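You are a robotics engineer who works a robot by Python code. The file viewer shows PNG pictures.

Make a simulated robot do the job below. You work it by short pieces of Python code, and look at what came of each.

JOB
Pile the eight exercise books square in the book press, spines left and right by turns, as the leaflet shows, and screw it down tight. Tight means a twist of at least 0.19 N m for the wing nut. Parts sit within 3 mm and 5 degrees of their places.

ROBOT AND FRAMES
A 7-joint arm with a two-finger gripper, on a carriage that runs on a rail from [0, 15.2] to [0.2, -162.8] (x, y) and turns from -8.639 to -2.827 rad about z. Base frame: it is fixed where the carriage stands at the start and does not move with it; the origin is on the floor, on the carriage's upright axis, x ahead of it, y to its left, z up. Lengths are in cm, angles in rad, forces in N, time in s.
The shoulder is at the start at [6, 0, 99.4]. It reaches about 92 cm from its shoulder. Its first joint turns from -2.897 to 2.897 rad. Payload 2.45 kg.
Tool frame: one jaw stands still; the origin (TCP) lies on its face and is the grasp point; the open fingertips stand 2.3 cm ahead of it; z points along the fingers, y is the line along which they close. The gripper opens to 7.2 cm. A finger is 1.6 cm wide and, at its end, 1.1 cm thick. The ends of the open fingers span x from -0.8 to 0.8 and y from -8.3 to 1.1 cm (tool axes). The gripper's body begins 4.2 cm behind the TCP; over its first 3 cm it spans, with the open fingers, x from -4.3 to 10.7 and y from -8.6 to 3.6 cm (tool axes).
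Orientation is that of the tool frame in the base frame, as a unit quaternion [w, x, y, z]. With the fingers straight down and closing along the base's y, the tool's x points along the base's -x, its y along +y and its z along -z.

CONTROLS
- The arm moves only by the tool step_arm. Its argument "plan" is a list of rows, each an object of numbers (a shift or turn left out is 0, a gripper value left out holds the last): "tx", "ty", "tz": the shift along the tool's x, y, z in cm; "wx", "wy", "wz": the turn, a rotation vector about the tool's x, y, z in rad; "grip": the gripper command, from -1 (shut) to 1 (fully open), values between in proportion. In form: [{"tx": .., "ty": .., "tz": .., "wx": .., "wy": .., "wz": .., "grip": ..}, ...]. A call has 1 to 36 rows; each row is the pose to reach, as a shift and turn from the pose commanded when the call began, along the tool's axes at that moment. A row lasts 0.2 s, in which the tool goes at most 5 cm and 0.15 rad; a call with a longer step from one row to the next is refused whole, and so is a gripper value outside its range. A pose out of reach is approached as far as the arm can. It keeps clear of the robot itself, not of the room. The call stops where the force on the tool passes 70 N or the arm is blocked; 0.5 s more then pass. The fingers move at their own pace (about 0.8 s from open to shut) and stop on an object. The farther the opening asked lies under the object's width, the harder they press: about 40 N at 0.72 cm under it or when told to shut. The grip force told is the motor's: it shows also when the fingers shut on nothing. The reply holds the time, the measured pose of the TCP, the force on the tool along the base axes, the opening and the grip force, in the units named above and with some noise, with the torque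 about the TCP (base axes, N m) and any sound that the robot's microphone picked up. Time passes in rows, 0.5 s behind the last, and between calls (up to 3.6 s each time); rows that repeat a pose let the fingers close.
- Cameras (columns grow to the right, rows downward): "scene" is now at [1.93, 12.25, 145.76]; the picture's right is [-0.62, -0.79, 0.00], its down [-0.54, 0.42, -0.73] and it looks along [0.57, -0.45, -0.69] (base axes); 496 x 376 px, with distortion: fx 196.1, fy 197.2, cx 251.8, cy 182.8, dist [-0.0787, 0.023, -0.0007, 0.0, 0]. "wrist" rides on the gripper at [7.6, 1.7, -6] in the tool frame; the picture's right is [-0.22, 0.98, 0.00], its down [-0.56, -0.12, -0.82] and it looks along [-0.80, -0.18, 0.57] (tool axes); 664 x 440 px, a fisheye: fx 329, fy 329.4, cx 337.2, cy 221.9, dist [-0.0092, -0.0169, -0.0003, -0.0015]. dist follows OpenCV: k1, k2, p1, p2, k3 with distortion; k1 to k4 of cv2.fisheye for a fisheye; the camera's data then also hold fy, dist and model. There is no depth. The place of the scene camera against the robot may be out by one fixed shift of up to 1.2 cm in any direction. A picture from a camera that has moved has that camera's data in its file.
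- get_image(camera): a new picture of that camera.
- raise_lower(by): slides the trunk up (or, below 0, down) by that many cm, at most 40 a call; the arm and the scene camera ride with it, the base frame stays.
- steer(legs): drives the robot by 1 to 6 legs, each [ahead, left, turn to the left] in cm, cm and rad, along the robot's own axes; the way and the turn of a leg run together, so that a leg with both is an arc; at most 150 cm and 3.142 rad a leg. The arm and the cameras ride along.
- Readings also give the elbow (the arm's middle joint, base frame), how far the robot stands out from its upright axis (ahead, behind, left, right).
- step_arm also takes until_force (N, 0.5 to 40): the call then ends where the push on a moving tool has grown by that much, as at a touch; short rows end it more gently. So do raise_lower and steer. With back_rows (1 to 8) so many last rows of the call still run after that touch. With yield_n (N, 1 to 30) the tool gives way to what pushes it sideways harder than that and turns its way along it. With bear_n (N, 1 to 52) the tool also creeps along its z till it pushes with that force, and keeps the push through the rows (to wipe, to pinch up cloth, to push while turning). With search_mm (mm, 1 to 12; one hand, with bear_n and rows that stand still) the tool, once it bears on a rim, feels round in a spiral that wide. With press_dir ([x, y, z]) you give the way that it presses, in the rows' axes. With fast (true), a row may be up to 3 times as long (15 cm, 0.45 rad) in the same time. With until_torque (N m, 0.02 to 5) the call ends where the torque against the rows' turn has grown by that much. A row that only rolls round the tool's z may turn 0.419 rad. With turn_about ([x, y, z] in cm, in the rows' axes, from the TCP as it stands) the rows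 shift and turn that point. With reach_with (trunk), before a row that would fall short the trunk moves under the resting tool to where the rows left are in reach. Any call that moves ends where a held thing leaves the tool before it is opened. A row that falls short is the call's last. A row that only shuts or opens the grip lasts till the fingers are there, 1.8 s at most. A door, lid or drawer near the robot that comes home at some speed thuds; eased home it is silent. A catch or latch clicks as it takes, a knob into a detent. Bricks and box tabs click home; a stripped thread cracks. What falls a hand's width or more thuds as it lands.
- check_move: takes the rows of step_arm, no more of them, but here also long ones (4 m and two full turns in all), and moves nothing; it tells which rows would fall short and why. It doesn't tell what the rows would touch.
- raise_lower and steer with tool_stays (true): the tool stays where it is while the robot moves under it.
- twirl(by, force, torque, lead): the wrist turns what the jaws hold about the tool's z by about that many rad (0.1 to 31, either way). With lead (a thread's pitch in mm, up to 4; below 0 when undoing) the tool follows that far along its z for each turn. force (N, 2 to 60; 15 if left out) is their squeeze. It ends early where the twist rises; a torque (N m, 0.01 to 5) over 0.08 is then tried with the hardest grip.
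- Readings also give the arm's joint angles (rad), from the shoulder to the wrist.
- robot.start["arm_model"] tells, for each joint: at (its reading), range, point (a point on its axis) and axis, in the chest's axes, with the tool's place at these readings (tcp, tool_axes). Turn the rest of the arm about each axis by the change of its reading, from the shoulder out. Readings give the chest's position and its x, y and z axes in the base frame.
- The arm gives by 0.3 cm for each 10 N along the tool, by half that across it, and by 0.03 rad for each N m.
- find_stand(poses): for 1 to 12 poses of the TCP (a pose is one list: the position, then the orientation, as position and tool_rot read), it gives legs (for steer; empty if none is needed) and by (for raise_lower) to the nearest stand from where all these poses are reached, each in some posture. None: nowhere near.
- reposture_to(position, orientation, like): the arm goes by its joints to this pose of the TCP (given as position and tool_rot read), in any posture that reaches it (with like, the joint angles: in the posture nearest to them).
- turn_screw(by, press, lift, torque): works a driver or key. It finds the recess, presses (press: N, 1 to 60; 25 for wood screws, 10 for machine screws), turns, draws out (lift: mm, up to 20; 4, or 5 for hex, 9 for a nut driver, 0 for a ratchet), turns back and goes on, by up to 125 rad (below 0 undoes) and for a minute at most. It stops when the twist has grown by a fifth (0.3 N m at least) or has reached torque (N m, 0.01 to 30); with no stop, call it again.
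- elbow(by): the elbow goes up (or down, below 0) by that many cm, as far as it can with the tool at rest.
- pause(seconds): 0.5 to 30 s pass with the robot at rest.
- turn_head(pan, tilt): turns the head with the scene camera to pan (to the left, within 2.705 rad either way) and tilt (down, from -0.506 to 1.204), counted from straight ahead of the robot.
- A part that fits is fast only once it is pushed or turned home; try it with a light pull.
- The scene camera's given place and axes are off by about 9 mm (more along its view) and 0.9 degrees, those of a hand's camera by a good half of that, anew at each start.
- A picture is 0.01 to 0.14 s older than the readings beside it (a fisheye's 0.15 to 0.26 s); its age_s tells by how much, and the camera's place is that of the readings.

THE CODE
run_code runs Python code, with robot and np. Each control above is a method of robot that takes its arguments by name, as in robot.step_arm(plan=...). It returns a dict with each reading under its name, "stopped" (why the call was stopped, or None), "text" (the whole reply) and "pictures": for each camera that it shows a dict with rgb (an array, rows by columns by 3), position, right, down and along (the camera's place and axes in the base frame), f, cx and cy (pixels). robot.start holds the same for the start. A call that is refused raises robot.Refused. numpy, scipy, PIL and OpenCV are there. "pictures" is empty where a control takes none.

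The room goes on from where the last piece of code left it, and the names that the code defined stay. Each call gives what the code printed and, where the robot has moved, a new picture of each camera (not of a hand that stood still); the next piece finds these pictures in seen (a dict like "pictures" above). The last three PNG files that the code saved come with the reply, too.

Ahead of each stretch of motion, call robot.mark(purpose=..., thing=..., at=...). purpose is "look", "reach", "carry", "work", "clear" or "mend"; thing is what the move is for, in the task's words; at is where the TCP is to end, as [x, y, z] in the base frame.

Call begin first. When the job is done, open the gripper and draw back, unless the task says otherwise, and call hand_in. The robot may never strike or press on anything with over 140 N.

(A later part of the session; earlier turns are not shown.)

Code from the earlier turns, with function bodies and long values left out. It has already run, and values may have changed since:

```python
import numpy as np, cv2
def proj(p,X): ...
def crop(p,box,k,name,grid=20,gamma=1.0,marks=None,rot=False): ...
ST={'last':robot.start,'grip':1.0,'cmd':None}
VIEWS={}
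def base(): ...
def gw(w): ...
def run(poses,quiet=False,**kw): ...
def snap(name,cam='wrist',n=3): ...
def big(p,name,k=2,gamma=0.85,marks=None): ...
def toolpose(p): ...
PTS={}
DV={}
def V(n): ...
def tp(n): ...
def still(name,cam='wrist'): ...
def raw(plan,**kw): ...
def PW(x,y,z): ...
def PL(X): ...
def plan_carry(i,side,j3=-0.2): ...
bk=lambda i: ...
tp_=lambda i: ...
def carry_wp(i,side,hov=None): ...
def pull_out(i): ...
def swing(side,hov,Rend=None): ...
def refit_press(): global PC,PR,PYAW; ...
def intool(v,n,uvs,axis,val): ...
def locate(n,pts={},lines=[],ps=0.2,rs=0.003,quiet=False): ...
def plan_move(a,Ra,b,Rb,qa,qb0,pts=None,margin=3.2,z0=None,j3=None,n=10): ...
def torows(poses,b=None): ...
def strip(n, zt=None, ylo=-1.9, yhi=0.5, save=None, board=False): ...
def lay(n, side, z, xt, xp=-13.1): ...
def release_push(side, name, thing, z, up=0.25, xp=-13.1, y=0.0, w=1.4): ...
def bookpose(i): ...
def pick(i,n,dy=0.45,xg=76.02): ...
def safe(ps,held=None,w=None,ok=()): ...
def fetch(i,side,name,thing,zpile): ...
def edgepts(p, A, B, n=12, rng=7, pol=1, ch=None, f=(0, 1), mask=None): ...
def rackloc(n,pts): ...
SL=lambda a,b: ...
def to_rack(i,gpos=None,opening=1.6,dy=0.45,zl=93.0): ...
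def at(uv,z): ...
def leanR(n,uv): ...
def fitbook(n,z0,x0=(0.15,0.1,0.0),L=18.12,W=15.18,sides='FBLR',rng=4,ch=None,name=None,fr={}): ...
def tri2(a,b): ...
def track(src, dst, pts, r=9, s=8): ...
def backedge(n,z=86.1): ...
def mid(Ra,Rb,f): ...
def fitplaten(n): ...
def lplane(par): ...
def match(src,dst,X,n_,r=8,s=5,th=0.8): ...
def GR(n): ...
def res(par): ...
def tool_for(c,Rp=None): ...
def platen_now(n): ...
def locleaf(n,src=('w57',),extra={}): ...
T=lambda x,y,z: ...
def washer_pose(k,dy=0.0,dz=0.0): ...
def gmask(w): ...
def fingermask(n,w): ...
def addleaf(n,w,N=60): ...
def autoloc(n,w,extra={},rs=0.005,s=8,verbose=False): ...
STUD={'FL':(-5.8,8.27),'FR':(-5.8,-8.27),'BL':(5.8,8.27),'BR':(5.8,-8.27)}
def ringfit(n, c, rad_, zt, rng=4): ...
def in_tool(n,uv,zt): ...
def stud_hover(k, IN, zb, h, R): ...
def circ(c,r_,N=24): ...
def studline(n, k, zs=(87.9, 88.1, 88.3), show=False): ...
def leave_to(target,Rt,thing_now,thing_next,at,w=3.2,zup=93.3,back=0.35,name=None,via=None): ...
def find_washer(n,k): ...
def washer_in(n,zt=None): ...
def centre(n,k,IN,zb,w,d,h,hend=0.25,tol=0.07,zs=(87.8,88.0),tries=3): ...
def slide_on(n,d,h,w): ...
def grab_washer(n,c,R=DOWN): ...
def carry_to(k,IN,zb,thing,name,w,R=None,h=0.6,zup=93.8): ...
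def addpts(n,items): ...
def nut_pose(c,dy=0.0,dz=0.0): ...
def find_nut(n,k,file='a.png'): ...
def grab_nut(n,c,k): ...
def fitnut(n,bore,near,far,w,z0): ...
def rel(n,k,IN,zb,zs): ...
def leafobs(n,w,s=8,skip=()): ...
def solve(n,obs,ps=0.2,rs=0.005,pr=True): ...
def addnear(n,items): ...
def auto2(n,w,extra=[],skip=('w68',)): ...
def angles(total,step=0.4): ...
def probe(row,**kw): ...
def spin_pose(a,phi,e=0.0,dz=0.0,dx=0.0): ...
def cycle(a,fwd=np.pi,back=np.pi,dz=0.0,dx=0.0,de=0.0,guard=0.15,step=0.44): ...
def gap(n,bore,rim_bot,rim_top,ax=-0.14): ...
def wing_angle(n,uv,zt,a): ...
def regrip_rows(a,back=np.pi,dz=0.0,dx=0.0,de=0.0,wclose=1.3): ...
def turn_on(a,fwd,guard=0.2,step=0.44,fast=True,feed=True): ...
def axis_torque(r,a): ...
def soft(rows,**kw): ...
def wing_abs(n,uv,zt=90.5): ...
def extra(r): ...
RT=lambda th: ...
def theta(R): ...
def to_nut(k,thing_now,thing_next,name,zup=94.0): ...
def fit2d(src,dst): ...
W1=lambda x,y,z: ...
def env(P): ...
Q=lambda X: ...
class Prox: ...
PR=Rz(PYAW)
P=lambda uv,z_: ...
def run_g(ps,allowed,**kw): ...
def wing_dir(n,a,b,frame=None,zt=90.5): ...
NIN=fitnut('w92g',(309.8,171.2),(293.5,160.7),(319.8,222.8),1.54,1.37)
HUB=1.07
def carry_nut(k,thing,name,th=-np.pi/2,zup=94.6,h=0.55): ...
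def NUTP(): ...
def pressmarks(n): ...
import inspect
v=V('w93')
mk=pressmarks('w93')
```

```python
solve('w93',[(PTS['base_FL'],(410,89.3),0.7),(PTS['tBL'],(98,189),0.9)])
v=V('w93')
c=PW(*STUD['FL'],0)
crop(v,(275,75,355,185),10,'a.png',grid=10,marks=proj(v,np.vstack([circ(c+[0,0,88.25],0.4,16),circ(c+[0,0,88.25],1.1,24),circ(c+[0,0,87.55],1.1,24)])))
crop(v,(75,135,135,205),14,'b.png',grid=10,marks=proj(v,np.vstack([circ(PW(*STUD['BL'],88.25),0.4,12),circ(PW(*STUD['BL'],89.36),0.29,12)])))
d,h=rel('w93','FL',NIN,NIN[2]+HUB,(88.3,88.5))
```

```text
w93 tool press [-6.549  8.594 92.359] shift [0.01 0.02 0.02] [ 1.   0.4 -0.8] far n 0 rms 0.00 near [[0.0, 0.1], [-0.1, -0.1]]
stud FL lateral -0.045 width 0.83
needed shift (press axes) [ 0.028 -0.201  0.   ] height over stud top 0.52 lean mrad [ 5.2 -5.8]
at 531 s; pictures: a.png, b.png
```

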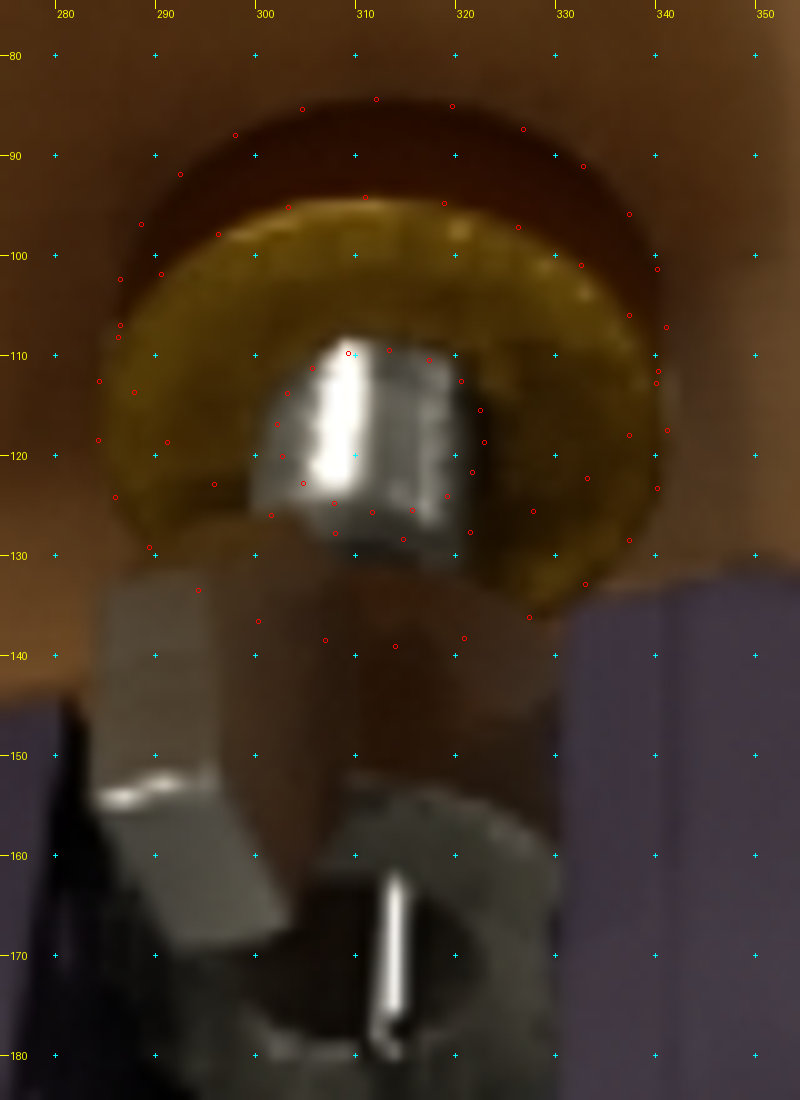

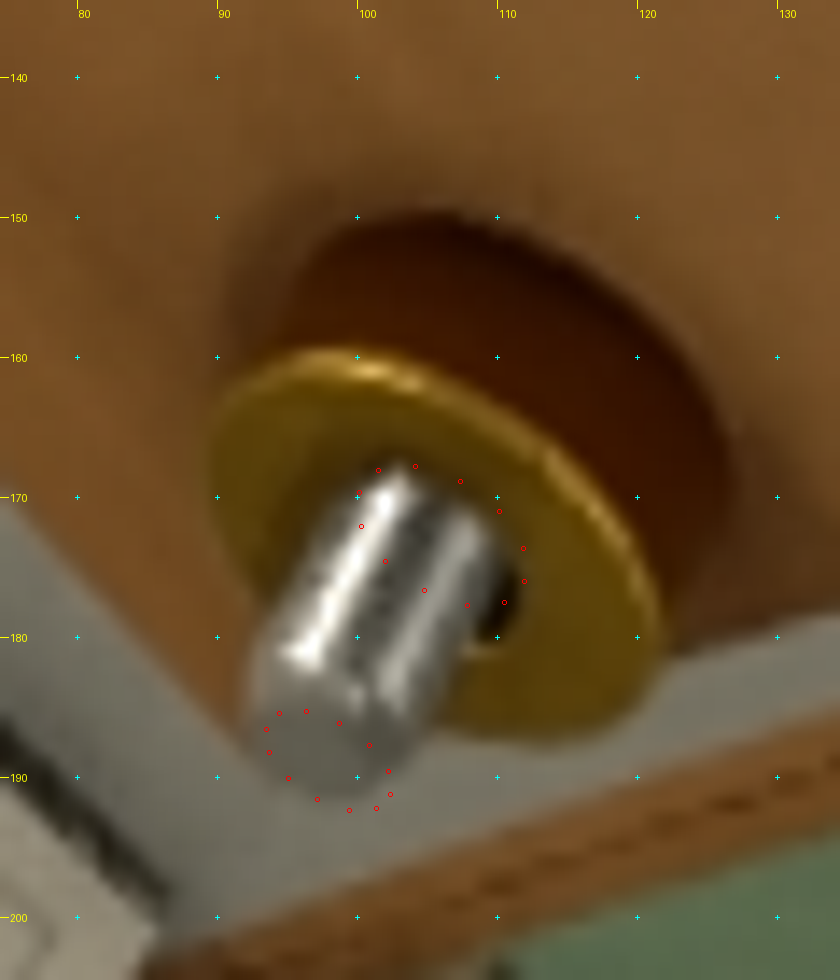

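```python
solve('w93',[(PTS['base_FL'],(410,89.3),0.7),(PTS['tBL'],(97.3,187.9),0.9),(PW(*STUD['FL'],88.25),(311.2,116.4),0.6)])
d,h=rel('w93','FL',NIN,NIN[2]+HUB,(88.3,88.5))
print(ST['cmd'], ST['grip'])
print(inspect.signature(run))
ST['cmd']=None
b,Rb=base(); print(PL(b),theta(Rb),(PR.T@Rb[:,2]*1000).round(1))
t,R=tp('w93'); print(PL(t),theta(R))
```

```text
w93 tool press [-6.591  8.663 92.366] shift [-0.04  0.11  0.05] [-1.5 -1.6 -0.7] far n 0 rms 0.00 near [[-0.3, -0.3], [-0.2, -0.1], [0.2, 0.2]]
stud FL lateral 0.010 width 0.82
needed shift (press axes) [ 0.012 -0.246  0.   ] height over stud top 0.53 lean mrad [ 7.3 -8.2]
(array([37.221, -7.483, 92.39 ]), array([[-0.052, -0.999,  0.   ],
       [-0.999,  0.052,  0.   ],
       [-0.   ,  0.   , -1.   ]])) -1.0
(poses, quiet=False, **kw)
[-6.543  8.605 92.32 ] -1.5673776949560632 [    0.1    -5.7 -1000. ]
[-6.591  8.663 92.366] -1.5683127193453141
at 531 s; pictures: none, as the robot has not moved
```

```python
robot.mark(purpose='carry',thing='second wing nut',at=(b+d-[0,0,0.9]).tolist())
e=b+d+[0,0,-0.3]
r=run([(b+0.7*(e-b),Rb,-1.0),(e,Rb,-1.0)])
p=still('w94'); v=V('w94')
DV['w94']=DV['w93'].copy()
v=V('w94')
crop(v,(275,75,355,185),10,'a.png',grid=10,marks=proj(v,np.vstack([circ(c+[0,0,88.25],0.4,16),circ(c+[0,0,88.25],1.1,24)])))
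crop(v,(75,145,135,215),14,'b.png',grid=10,marks=proj(v,np.vstack([circ(PW(*STUD['BL'],88.25),0.4,12),circ(PW(*STUD['BL'],89.36),0.29,12)])))
crop(v,(380,60,440,140),10,'c.png',grid=10,marks=pressmarks('w94'))
d,h=rel('w94','FL',NIN,NIN[2]+HUB,(88.3,88.5))
```

```text
t 531.3 p [37.23, -7.63, 92.05] q [-0.002, -0.687, 0.726, -0.002] F [0.2, -0.7, -0.9] T [0.01, 0.0, 0.03] w 1.54 gf 39.5 J [-0.54  0.75  0.41  1.98 -0.73  0.62 -0.31]
  >> joints allow a turn about the tool's z of: [5.934, -2.967]
stud FL lateral -0.100 width 0.74
needed shift (press axes) [-0.074 -0.023  0.   ] height over stud top 0.24 lean mrad [ 4.3 -9. ]
at 532 s; pictures: scene, wrist, a.png, b.png, c.png
```

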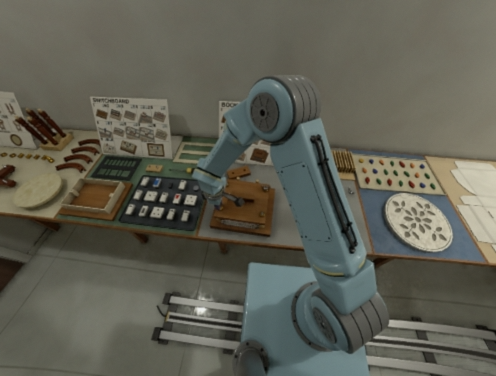

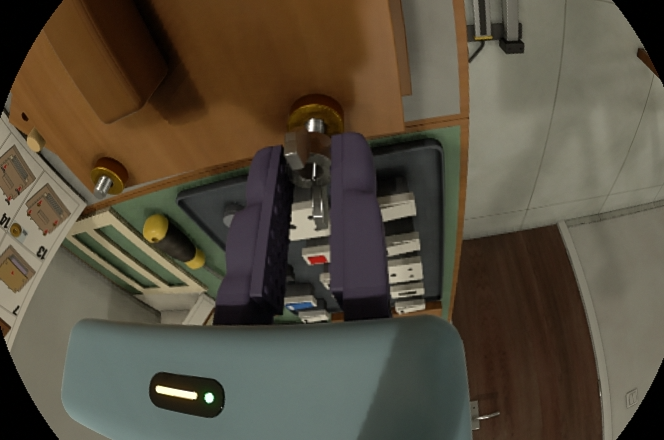

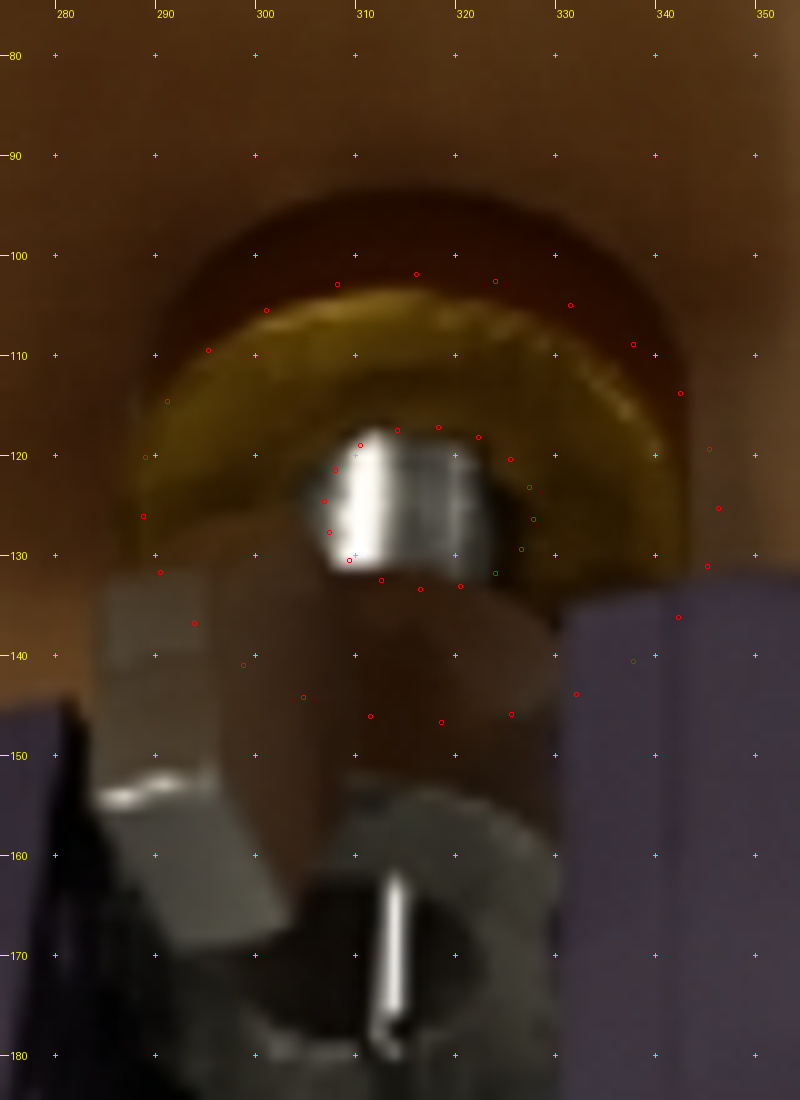

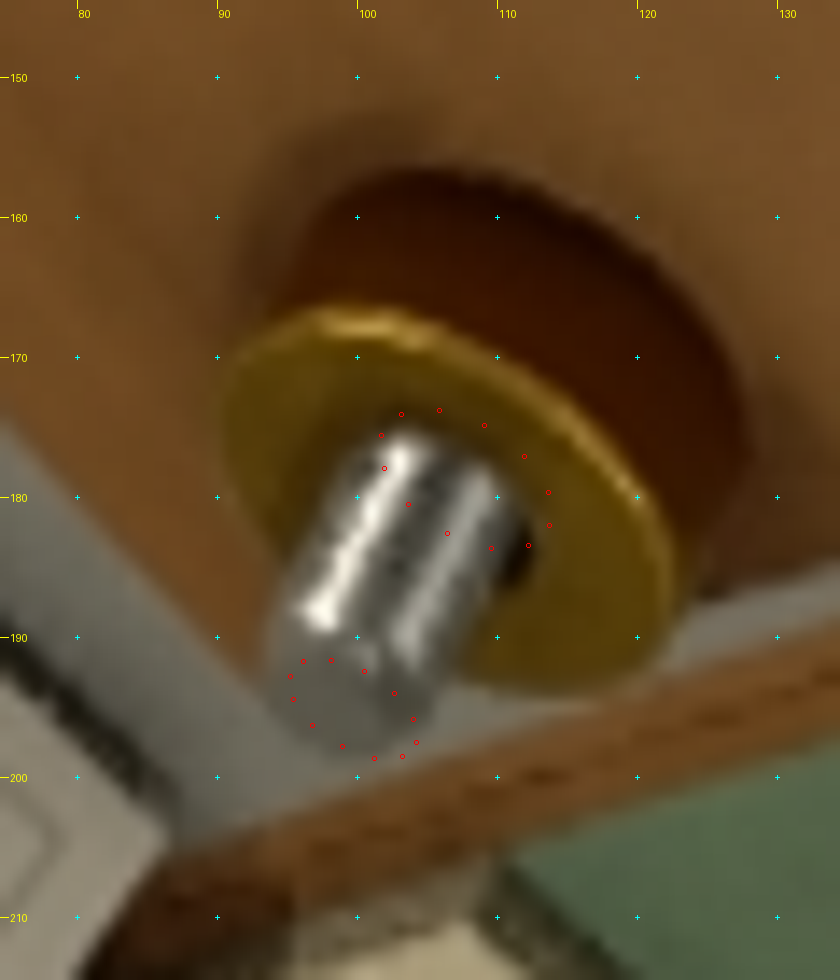

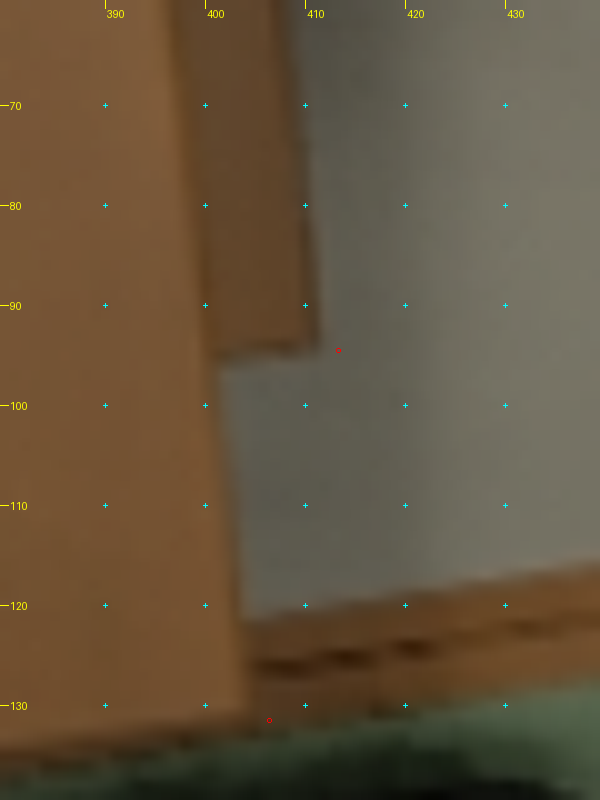

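```python
solve('w94',[(PTS['base_FL'],(411.7,95.1),0.7),(PTS['tBL'],(98.7,194.8),0.9),(PW(*STUD['FL'],88.25),(313.8,125.6),0.6)])
t,R=tp('w94'); Wc=t+R@[NIN[0],NIN[1],NIN[2]+HUB]; print(PL(Wc).round(3))
v=V('w94')
crop(v,(275,100,345,240),8,'a.png',grid=10,marks=proj(v,np.vstack([circ(t+R@NIN,0.775,20),circ(t+R@NIN,0.42,12),circ(Wc,0.775,20)])))
```

```text
w94 tool press [-6.532  8.404 92.101] shift [-0.18  0.11  0.07] [-1.9 -2.9  0.4] far n 0 rms 0.00 near [[-0.4, -0.4], [-0.2, 0.1], [0.3, 0.2]]
[-5.767  8.259 89.627]
Traceback (most recent call last):
  File "code193", line 4, in <module>
    crop(v,(275,100,345,240),8,'a.png',grid=10,marks=proj(v,np.vstack([circ(t+R@NIN,0.775,20),circ(t+R@NIN,0.42,12),circ(Wc,0.775,20)])))
                                                                              ~^~~~
ValueError: matmul: Input operand 1 has a mismatch in its core dimension 0, with gufunc signature (n?,k),(k,m?)->(n?,m?) (size 5 is different from 3)
at 532 s; pictures: none, as the robot has not moved
```

```python
NIN=np.array(NIN); print(NIN)
z0=ST['last']['position'][2]
r=raw([{'tz':0.15},{'tz':0.25}]+[{'tz':0.25}]*5,bear_n=3.5)
print(r['text'])
p=still('w95'); print(z0,ST['last']['position'],ST['last'].get('mean force'))
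crop(V('w95'),(270,90,360,240),7,'a.png',grid=10)
```

```text
[ 0.121 -0.751  1.41   0.015  0.003]
t 533.5 p [37.21, -7.6, 91.54] q [-0.001, -0.687, 0.726, -0.003] F [-0.8, -1.1, 1.9] T [-0.03, 0.01, -0.02] w 1.54 gf 40.2 J [-0.55  0.76  0.4   1.98 -0.74  0.6  -0.3 ]
  >> mean force: [-0.11, -1.05, 2.0]
  >> joints allow a turn about the tool's z of: [5.934, -2.967]
t: 533.5
position: [37.21, -7.6, 91.54]
tool_rot: [-0.001, -0.687, 0.726, -0.003]
wrist_force: [-0.8, -1.1, 1.9]
mean force: [-0.11, -1.05, 2.0]
ft_torque: [-0.03, 0.01, -0.02]
gripper_width: 1.54
gripper_force: 40.2
joint angles: [-0.546, 0.761, 0.4, 1.977, -0.737, 0.602, -0.302]
elbow: [31.56, -25.57, 136.27]
joints allow a turn about the tool's z of: [5.934, -2.967]
trunk travel left (down, up): [-57.7, 1.3]
robot x, y, heading: [-0.13, -43.02, 0.01]
stands out: [45.3, 22.8, 79.1, 141.0]
chest position: [-0.0, -42.84, 109.29]
chest axes: [[1.0, 0.0063, 0.0001], [-0.0063, 1.0, 0.0001], [-0.0001, -0.0001, 1.0]]
head pan, tilt: [0.099, 0.951]
92.05 [37.21, -7.6, 91.54] [0.17, -0.6, 2.53]
at 534 s; pictures: scene, wrist, a.png
```

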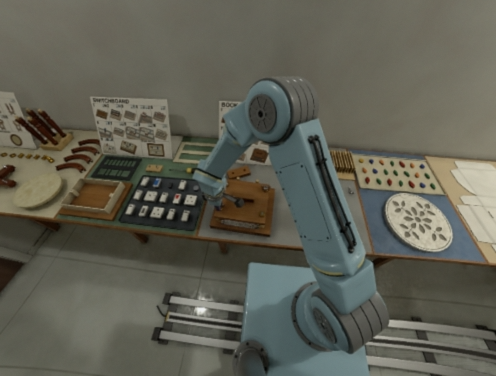

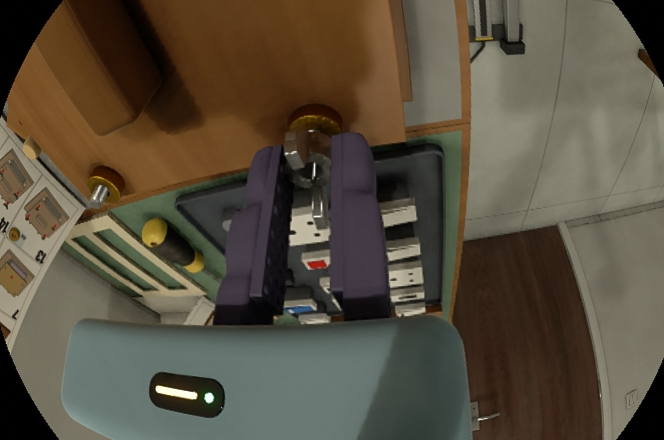

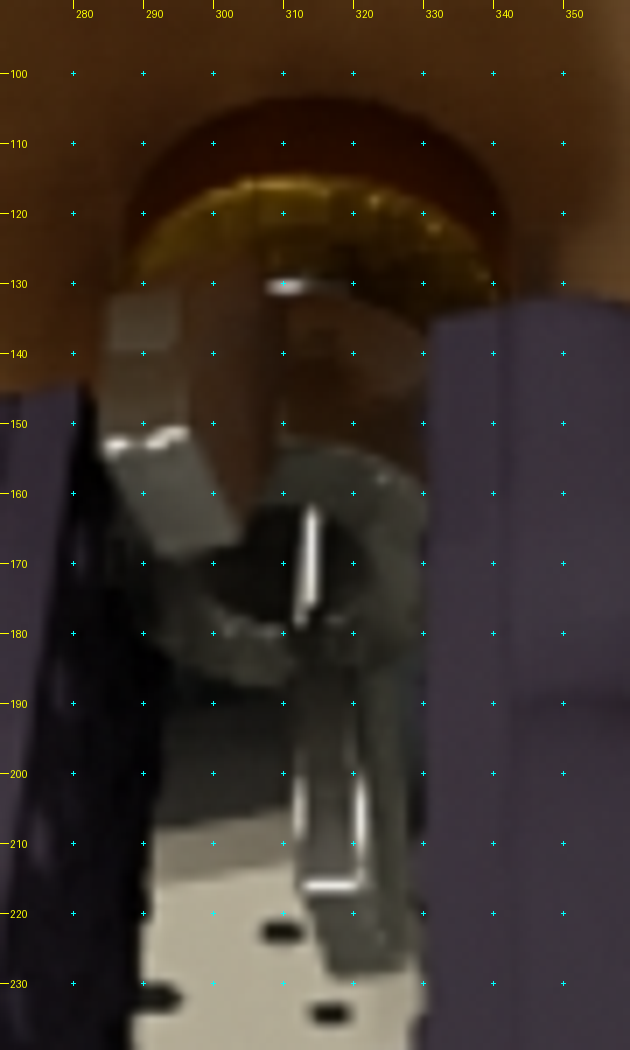

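```python
gap('w95',(310.5,170.5),(314,103.0),(313,114.5),ax=0.121)
gap('w94',(310.5,170.5),(315,93.2),(314,103.3),ax=0.121)
print([k for k in VIEWS if k.startswith('w7') or k.startswith('w8')])
for k in [k for k in VIEWS if k.startswith('w7') or k.startswith('w8')]:
    print(k, toolpose(VIEWS[k])[0].round(2), end=' | ')
```

```text
w95 hub top in tool [ 0.12 -0.72  1.46] to platen 2.36, to washer top 1.65
w94 hub top in tool [ 0.12 -0.72  1.46] to platen 3.02, to washer top 2.34
['w7', 'w7c', 'w8', 'w70', 'w70g', 'w71', 'w71+', 'w72', 'w73', 'w73g', 'w74', 'w74+', 'w74++', 'w74+++', 'w75', 'w76', 'w77', 'w78', 'w79', 'w80', 'w81', 'w82', 'w83', 'w84', 'w85', 'w86', 'w87', 'w88', 'w89']
w7 [ 52.92 -11.75  89.62] | w7c [ 52.95 -11.74  89.62] | w8 [ 53.01 -11.92  86.96] | w70 [ 41.27 -59.74  84.51] | w70g [ 41.04 -60.72  80.44] | w71 [ 36.56 -23.52  92.3 ] | w71+ [ 36.58 -23.5   92.13] | w72 [ 36.55 -23.29  90.12] | w73 [ 57.97 -48.47  84.98] | w73g [ 58.68 -48.31  80.45] | w74 [ 47.47 -25.03  92.05] | w74+ [ 47.57 -24.94  91.96] | w74++ [ 47.39 -24.71  91.94] | w74+++ [ 47.5  -24.79  91.97] | w75 [ 47.52 -24.79  91.94] | w76 [ 47.51 -24.75  91.93] | w77 [ 47.57 -24.93  91.47] | w78 [ 47.57 -24.94  91.47] | w79 [ 48.98 -24.7   91.48] | w80 [ 48.66 -24.12  91.81] | w81 [ 48.46 -24.02  91.39] | w82 [ 47.73 -24.81  91.32] | w83 [ 47.66 -24.35  91.41] | w84 [ 47.65 -24.49  90.79] | w85 [ 55.08 -28.92  94.09] | w86 [ 50.41 -17.98  94.93] | w87 [ 50.51 -18.08  90.4 ] | w88 [ 42.33 -16.25  90.36] | w89 [49.79 -9.76 95.96] |
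at 534 s; pictures: none, as the robot has not moved
```

```python
print([ (j['range']) for j in robot.start['arm_model']['joints']] if isinstance(robot.start['arm_model'],dict) and 'joints' in robot.start['arm_model'] else robot.start['arm_model'].keys())
AX=np.array([NIN[0],NIN[1],0.0])
robot.mark(purpose='work',thing='second wing nut',at=PW(-5.8,8.27,91.0).tolist())
r=raw([{'wz':float(a)} for a in angles(np.pi,0.25)],bear_n=3,turn_about=[float(NIN[0]),float(NIN[1]),0],until_torque=0.18)
print(extra(r))
p=still('w96'); print(ST['last']['position'],ST['last'].get('mean force'),theta(toolpose(p)[1]))
crop(V('w96'),(270,90,360,240),7,'a.png',grid=10)
```

```text
dict_keys(['at', 'range', 'point', 'axis', 'slides', 'tcp', 'tool_axes'])
t 537.3 p [38.67, -7.97, 91.5] q [0.0, 0.726, 0.687, -0.002] F [3.1, -2.3, 2.3] T [-0.04, 0.01, 0.05] w 1.54 gf 39.7 J [-1.07  0.77 -0.36  1.95  0.36  0.61  1.83]
  >> joints allow a turn about the tool's z of: [2.793, -6.109]
{}
[38.67, -7.98, 91.5] [2.98, -0.25, 2.59] 1.5760105844784622
at 538 s; pictures: scene, wrist, a.png
```

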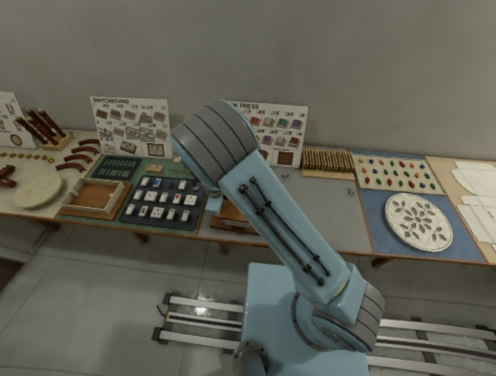

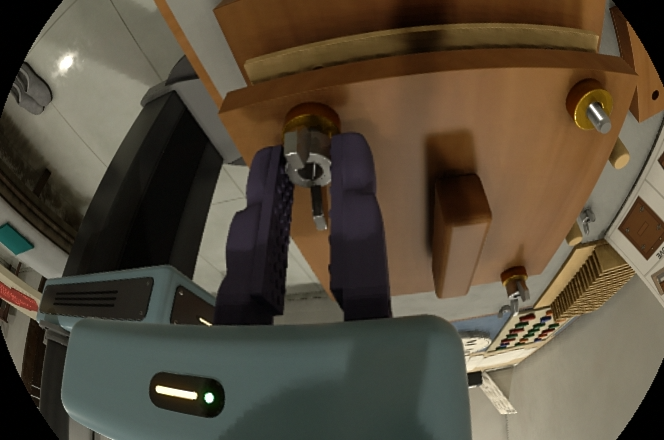

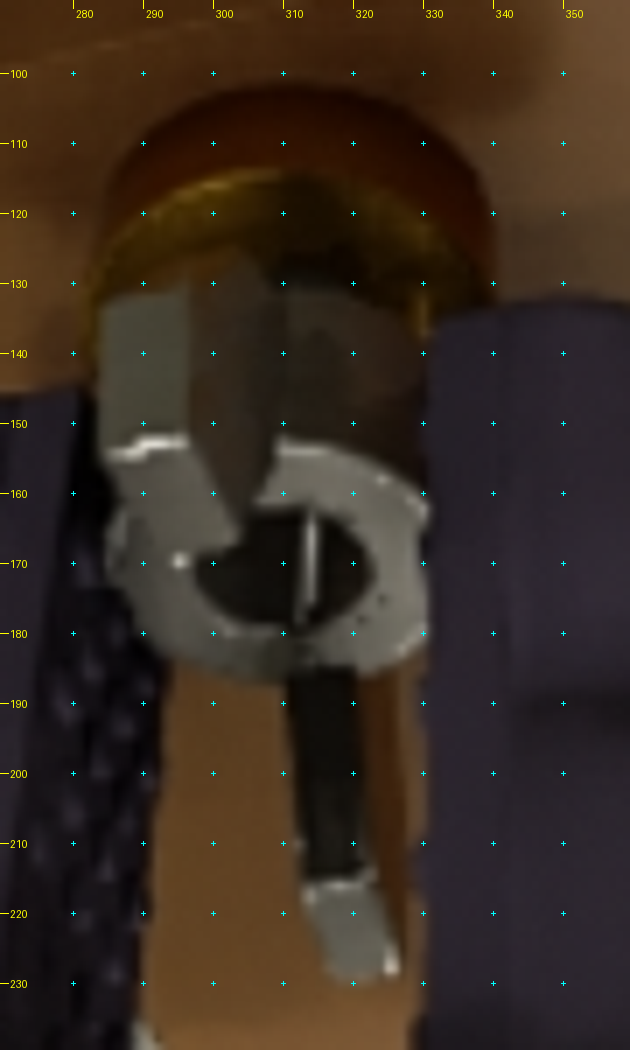

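```python
AX=np.array([0.12,-0.735,0.0])
r=cycle(AX,fwd=0.7*np.pi,dz=-0.10,de=0.0)
print(extra(r))
p=snap('w97'); print(theta(toolpose(p)[1]))
crop(V('w97'),(260,90,370,240),7,'a.png',grid=10)
```

```text
t 542.8 p [-5.36  8.76 91.58] F [-1.4, 3.3, -0.5] T [0.06, 0.01, 0.0] w 1.59 gf 15.5 J [-0.91, 0.74, -0.12, 1.94, 0.03, 0.55, 1.22]  
{}
0.6322143069479682
at 543 s; pictures: scene, wrist, a.png
```

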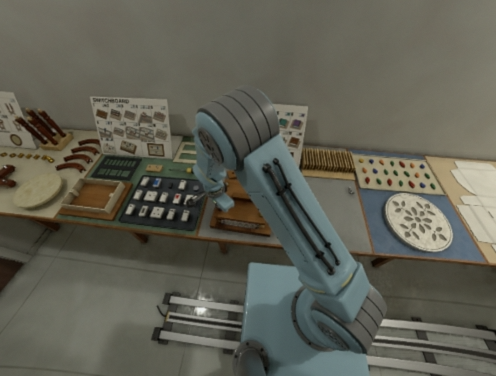

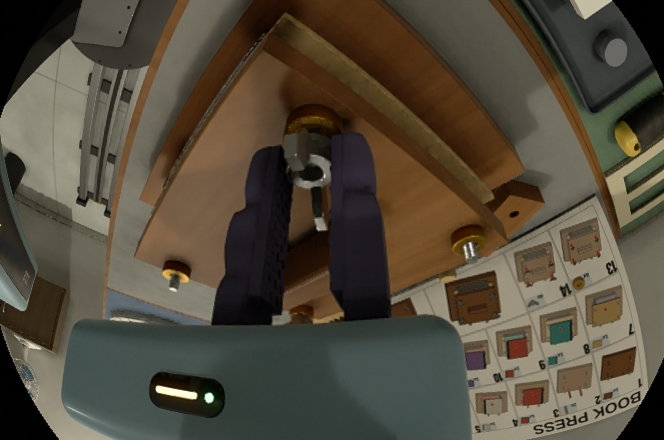

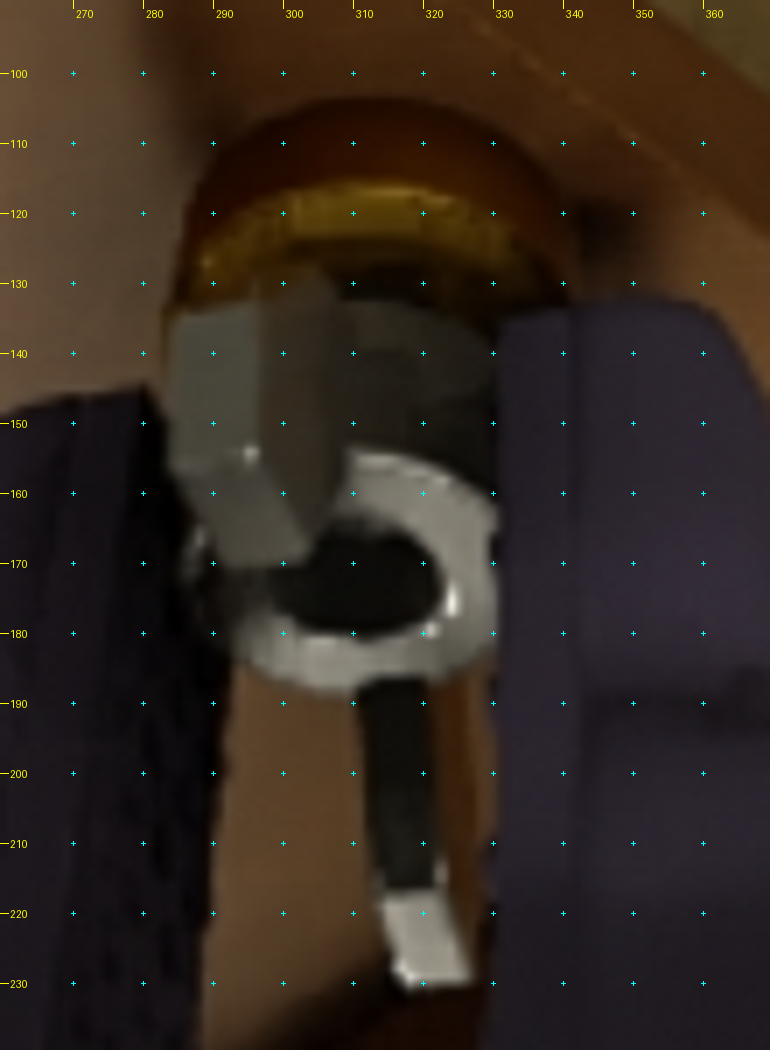

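```python
for i in range(4):
    r=cycle(AX)
    if r['stopped'] or extra(r): print(extra(r)); break
p=snap('w98'); print(theta(toolpose(p)[1]))
crop(V('w98'),(260,90,370,240),7,'a.png',grid=10)
```

```text
t 548.5 p [-5.12  8.77 91.35] F [2.6, 0.4, 0.0] T [0.06, -0.03, 0.04] w 1.59 gf 15.6 J [-0.91, 0.74, -0.12, 1.93, 0.03, 0.56, 1.22]  
t 554.4 p [-5.16  8.74 91.33] F [-0.1, -2.7, -2.6] T [0.02, 0.0, -0.05] w 1.52 gf 12.5 J [-0.91, 0.74, -0.12, 1.94, 0.03, 0.55, 1.22]  
t 559.6 p [-5.3   8.86 91.38] F [-2.3, 0.7, 1.2] T [0.0, 0.01, 0.01] w 1.52 gf 11.3 J [-0.91, 0.74, -0.12, 1.94, 0.04, 0.55, 1.21]  
t 564.9 p [-5.13  8.62 91.35] F [1.8, -4.0, 0.1] T [-0.06, -0.01, 0.1] w 1.52 gf 11.9 J [-0.92, 0.74, -0.13, 1.93, 0.04, 0.56, 1.22]  
0.636353474505258
at 565 s; pictures: scene, wrist, a.png
```

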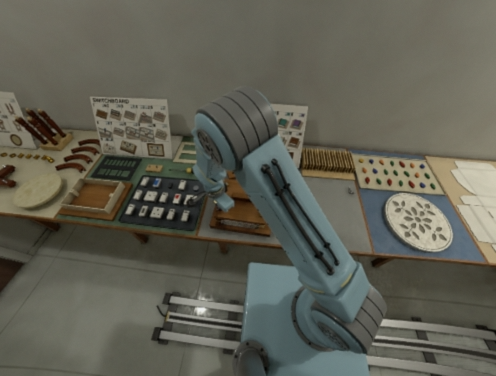

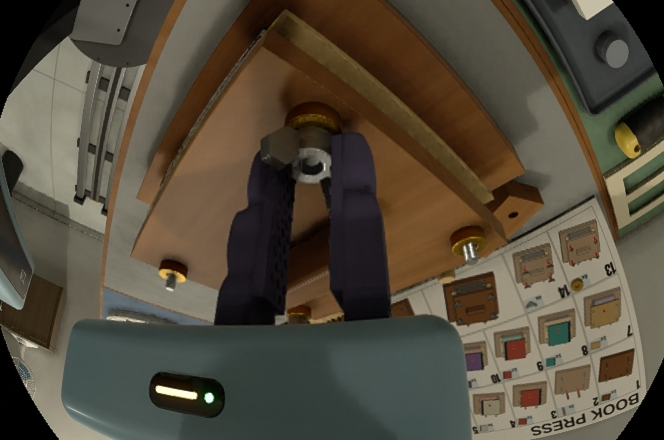

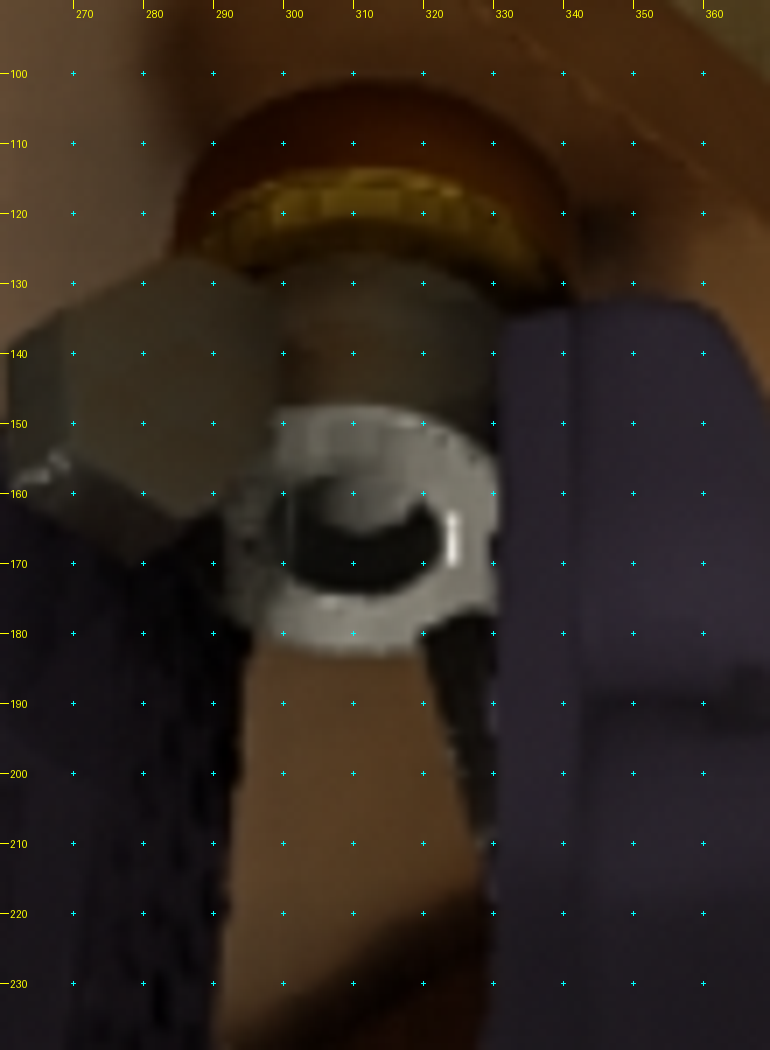

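```python
r=cycle(AX); print(extra(r))
p=snap('w99'); print(theta(toolpose(p)[1]))
crop(V('w99'),(260,90,370,240),7,'a.png',grid=10)
crop(V('w84'),(260,90,370,240),7,'b.png',grid=10)
```

```text
t 571.4 p [-5.13  8.67 91.21] F [0.4, -3.4, -0.6] T [-0.03, -0.08, 0.07] w 1.52 gf 11.4 J [-0.91, 0.74, -0.12, 1.93, 0.03, 0.55, 1.22]  
{}
0.6326707200569563
at 571 s; pictures: scene, wrist, a.png, b.png
```

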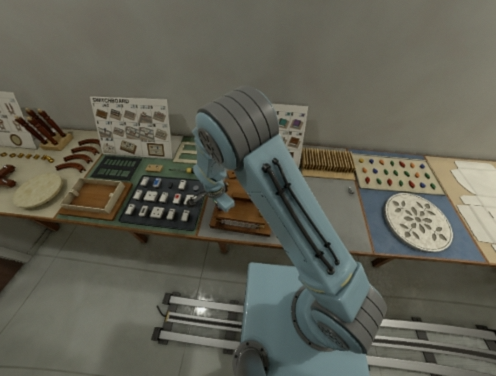

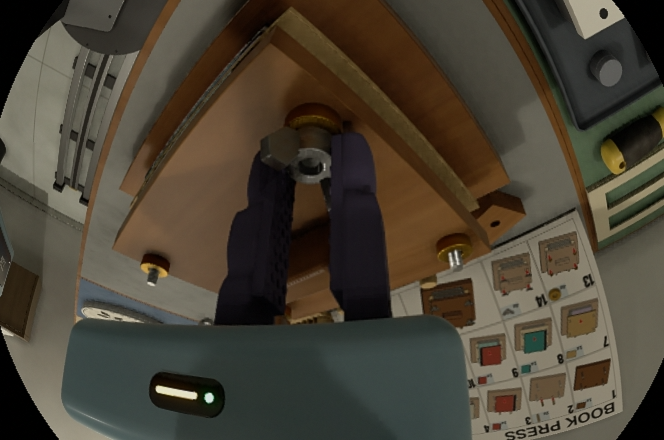

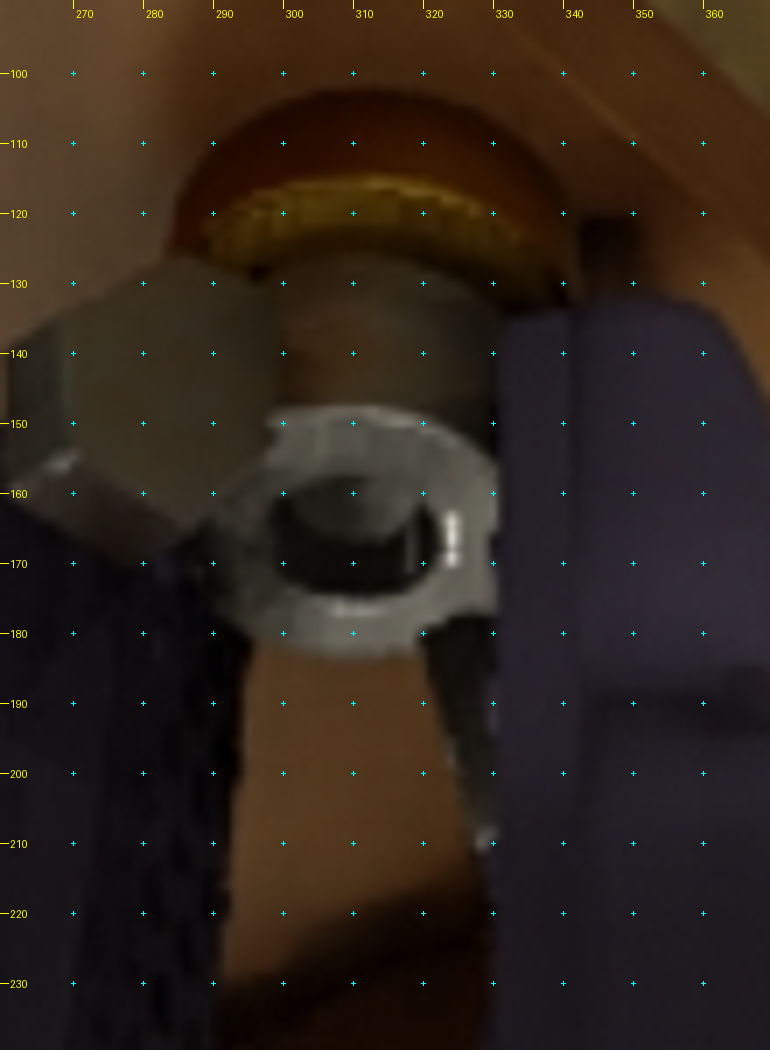

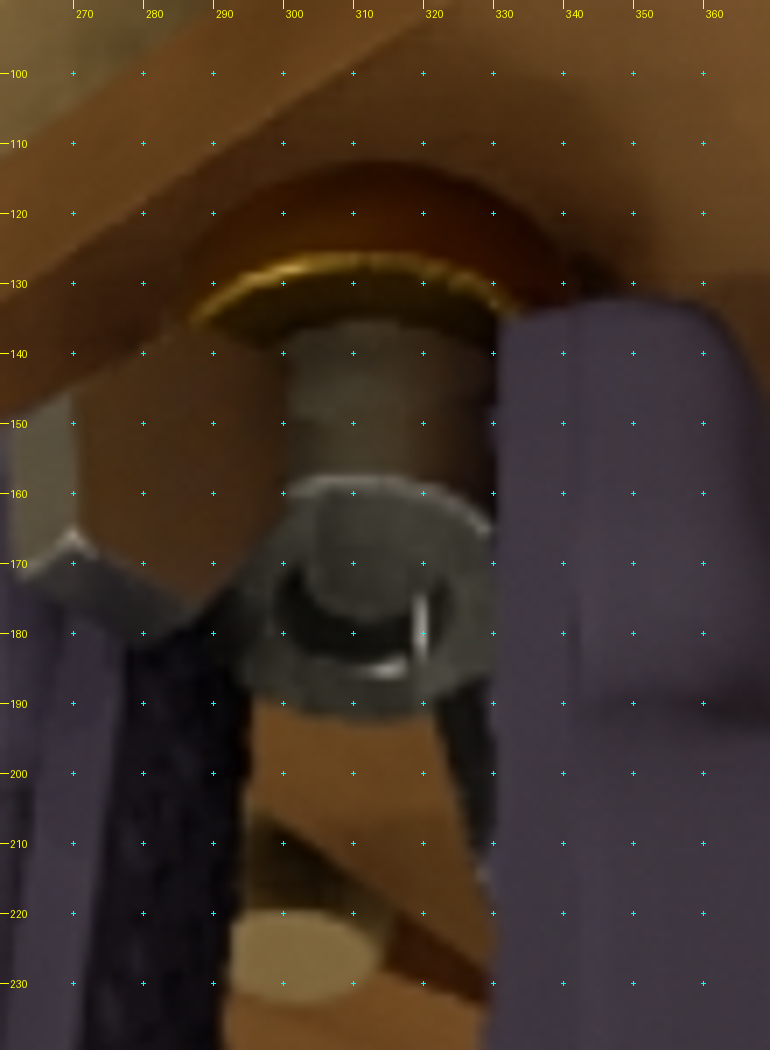

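```python
def regrip(a,back=np.pi,dz=0.0,dx=0.0,de=0.0,wclose=1.3):
    rows=regrip_rows(a,back,dz,dx,de,wclose)
    r=robot.step_arm(plan=rows,fast=True); ST['last']=r; ST['cmd']=None; ST['grip']=gw(wclose)
    print('regrip t %.1f'%r['t'],'p',PL(r['position']).round(2),'F',r['wrist_force'],'T',r['ft_torque'],'w',r['gripper_width'],'gf',r['gripper_force'],r['stopped'] or '',extra(r)); return r
r=regrip(AX,dz=0.05)
r=turn_on(AX,np.pi,guard=0.13,step=0.25,fast=False); print(extra(r))
p=still('w100'); print(theta(toolpose(p)[1]),axis_torque(ST['last'],AX))
crop(V('w100'),(260,90,370,240),7,'a.png',grid=10)
```

```text
regrip t 575.1 p [-6.2   7.63 91.21] F [2.9, 1.3, 0.5] T [0.03, -0.05, -0.04] w 1.52 gf 11.5  {}
t 578.7 p [-5.18  8.64 91.17] F [3.2, 0.2, -0.4] T [-0.03, -0.07, 0.08] w 1.52 gf 11.6 J [-0.92, 0.75, -0.12, 1.94, 0.04, 0.54, 1.22]  
{}
0.62722672283208 0.008362468837549712
at 579 s; pictures: scene, wrist, a.png
```

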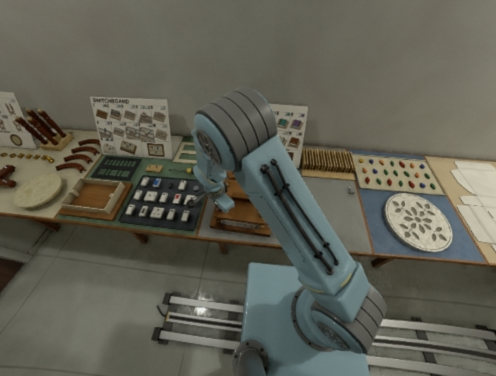

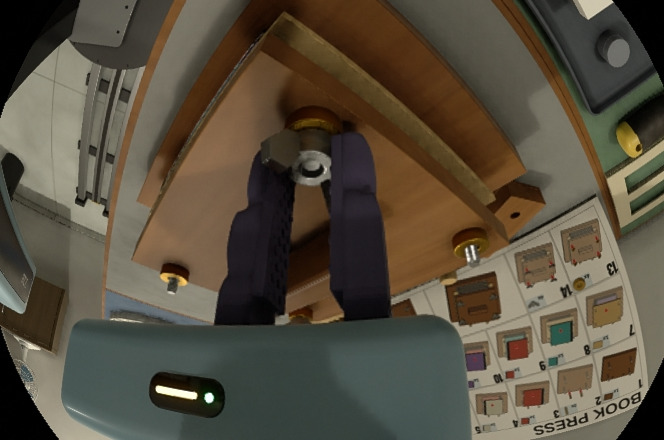

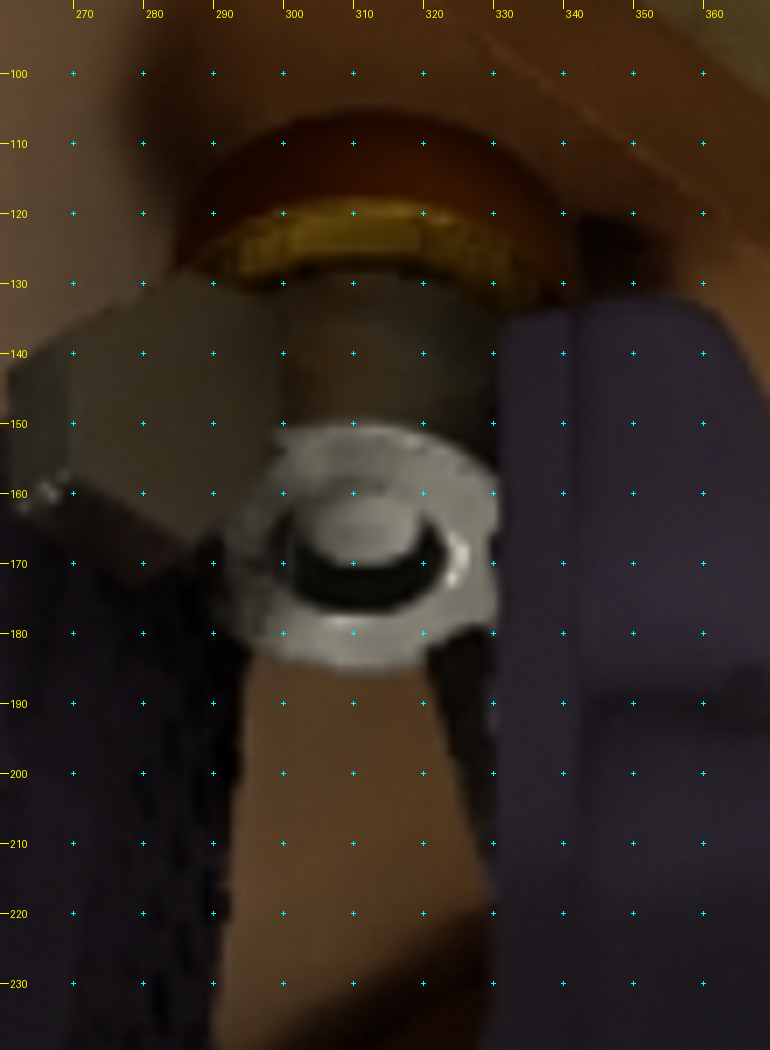

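```python
r=turn_on(AX,1.8,guard=0.13,step=0.2,fast=False); print(extra(r))
p=still('w101'); print(theta(toolpose(p)[1]),axis_torque(ST['last'],AX))
crop(V('w101'),(260,90,370,240),7,'a.png',grid=10)
```

```text
t 581.3 p [-5.13  7.87 91.22] F [0.3, -1.4, 0.0] T [-0.01, 0.01, -0.03] w 1.58 gf 13.8 J [-1.15, 0.79, -0.46, 1.96, 0.48, 0.63, 2.04] stopped in row 8: the torque grew by the amount asked; the commanded pose is now the measured one 
{'stopped in row 8': 'the torque grew by the amount asked; the commanded pose is now the measured one'}
1.9078924262991168 -0.02539231238271386
at 582 s; pictures: scene, wrist, a.png
```

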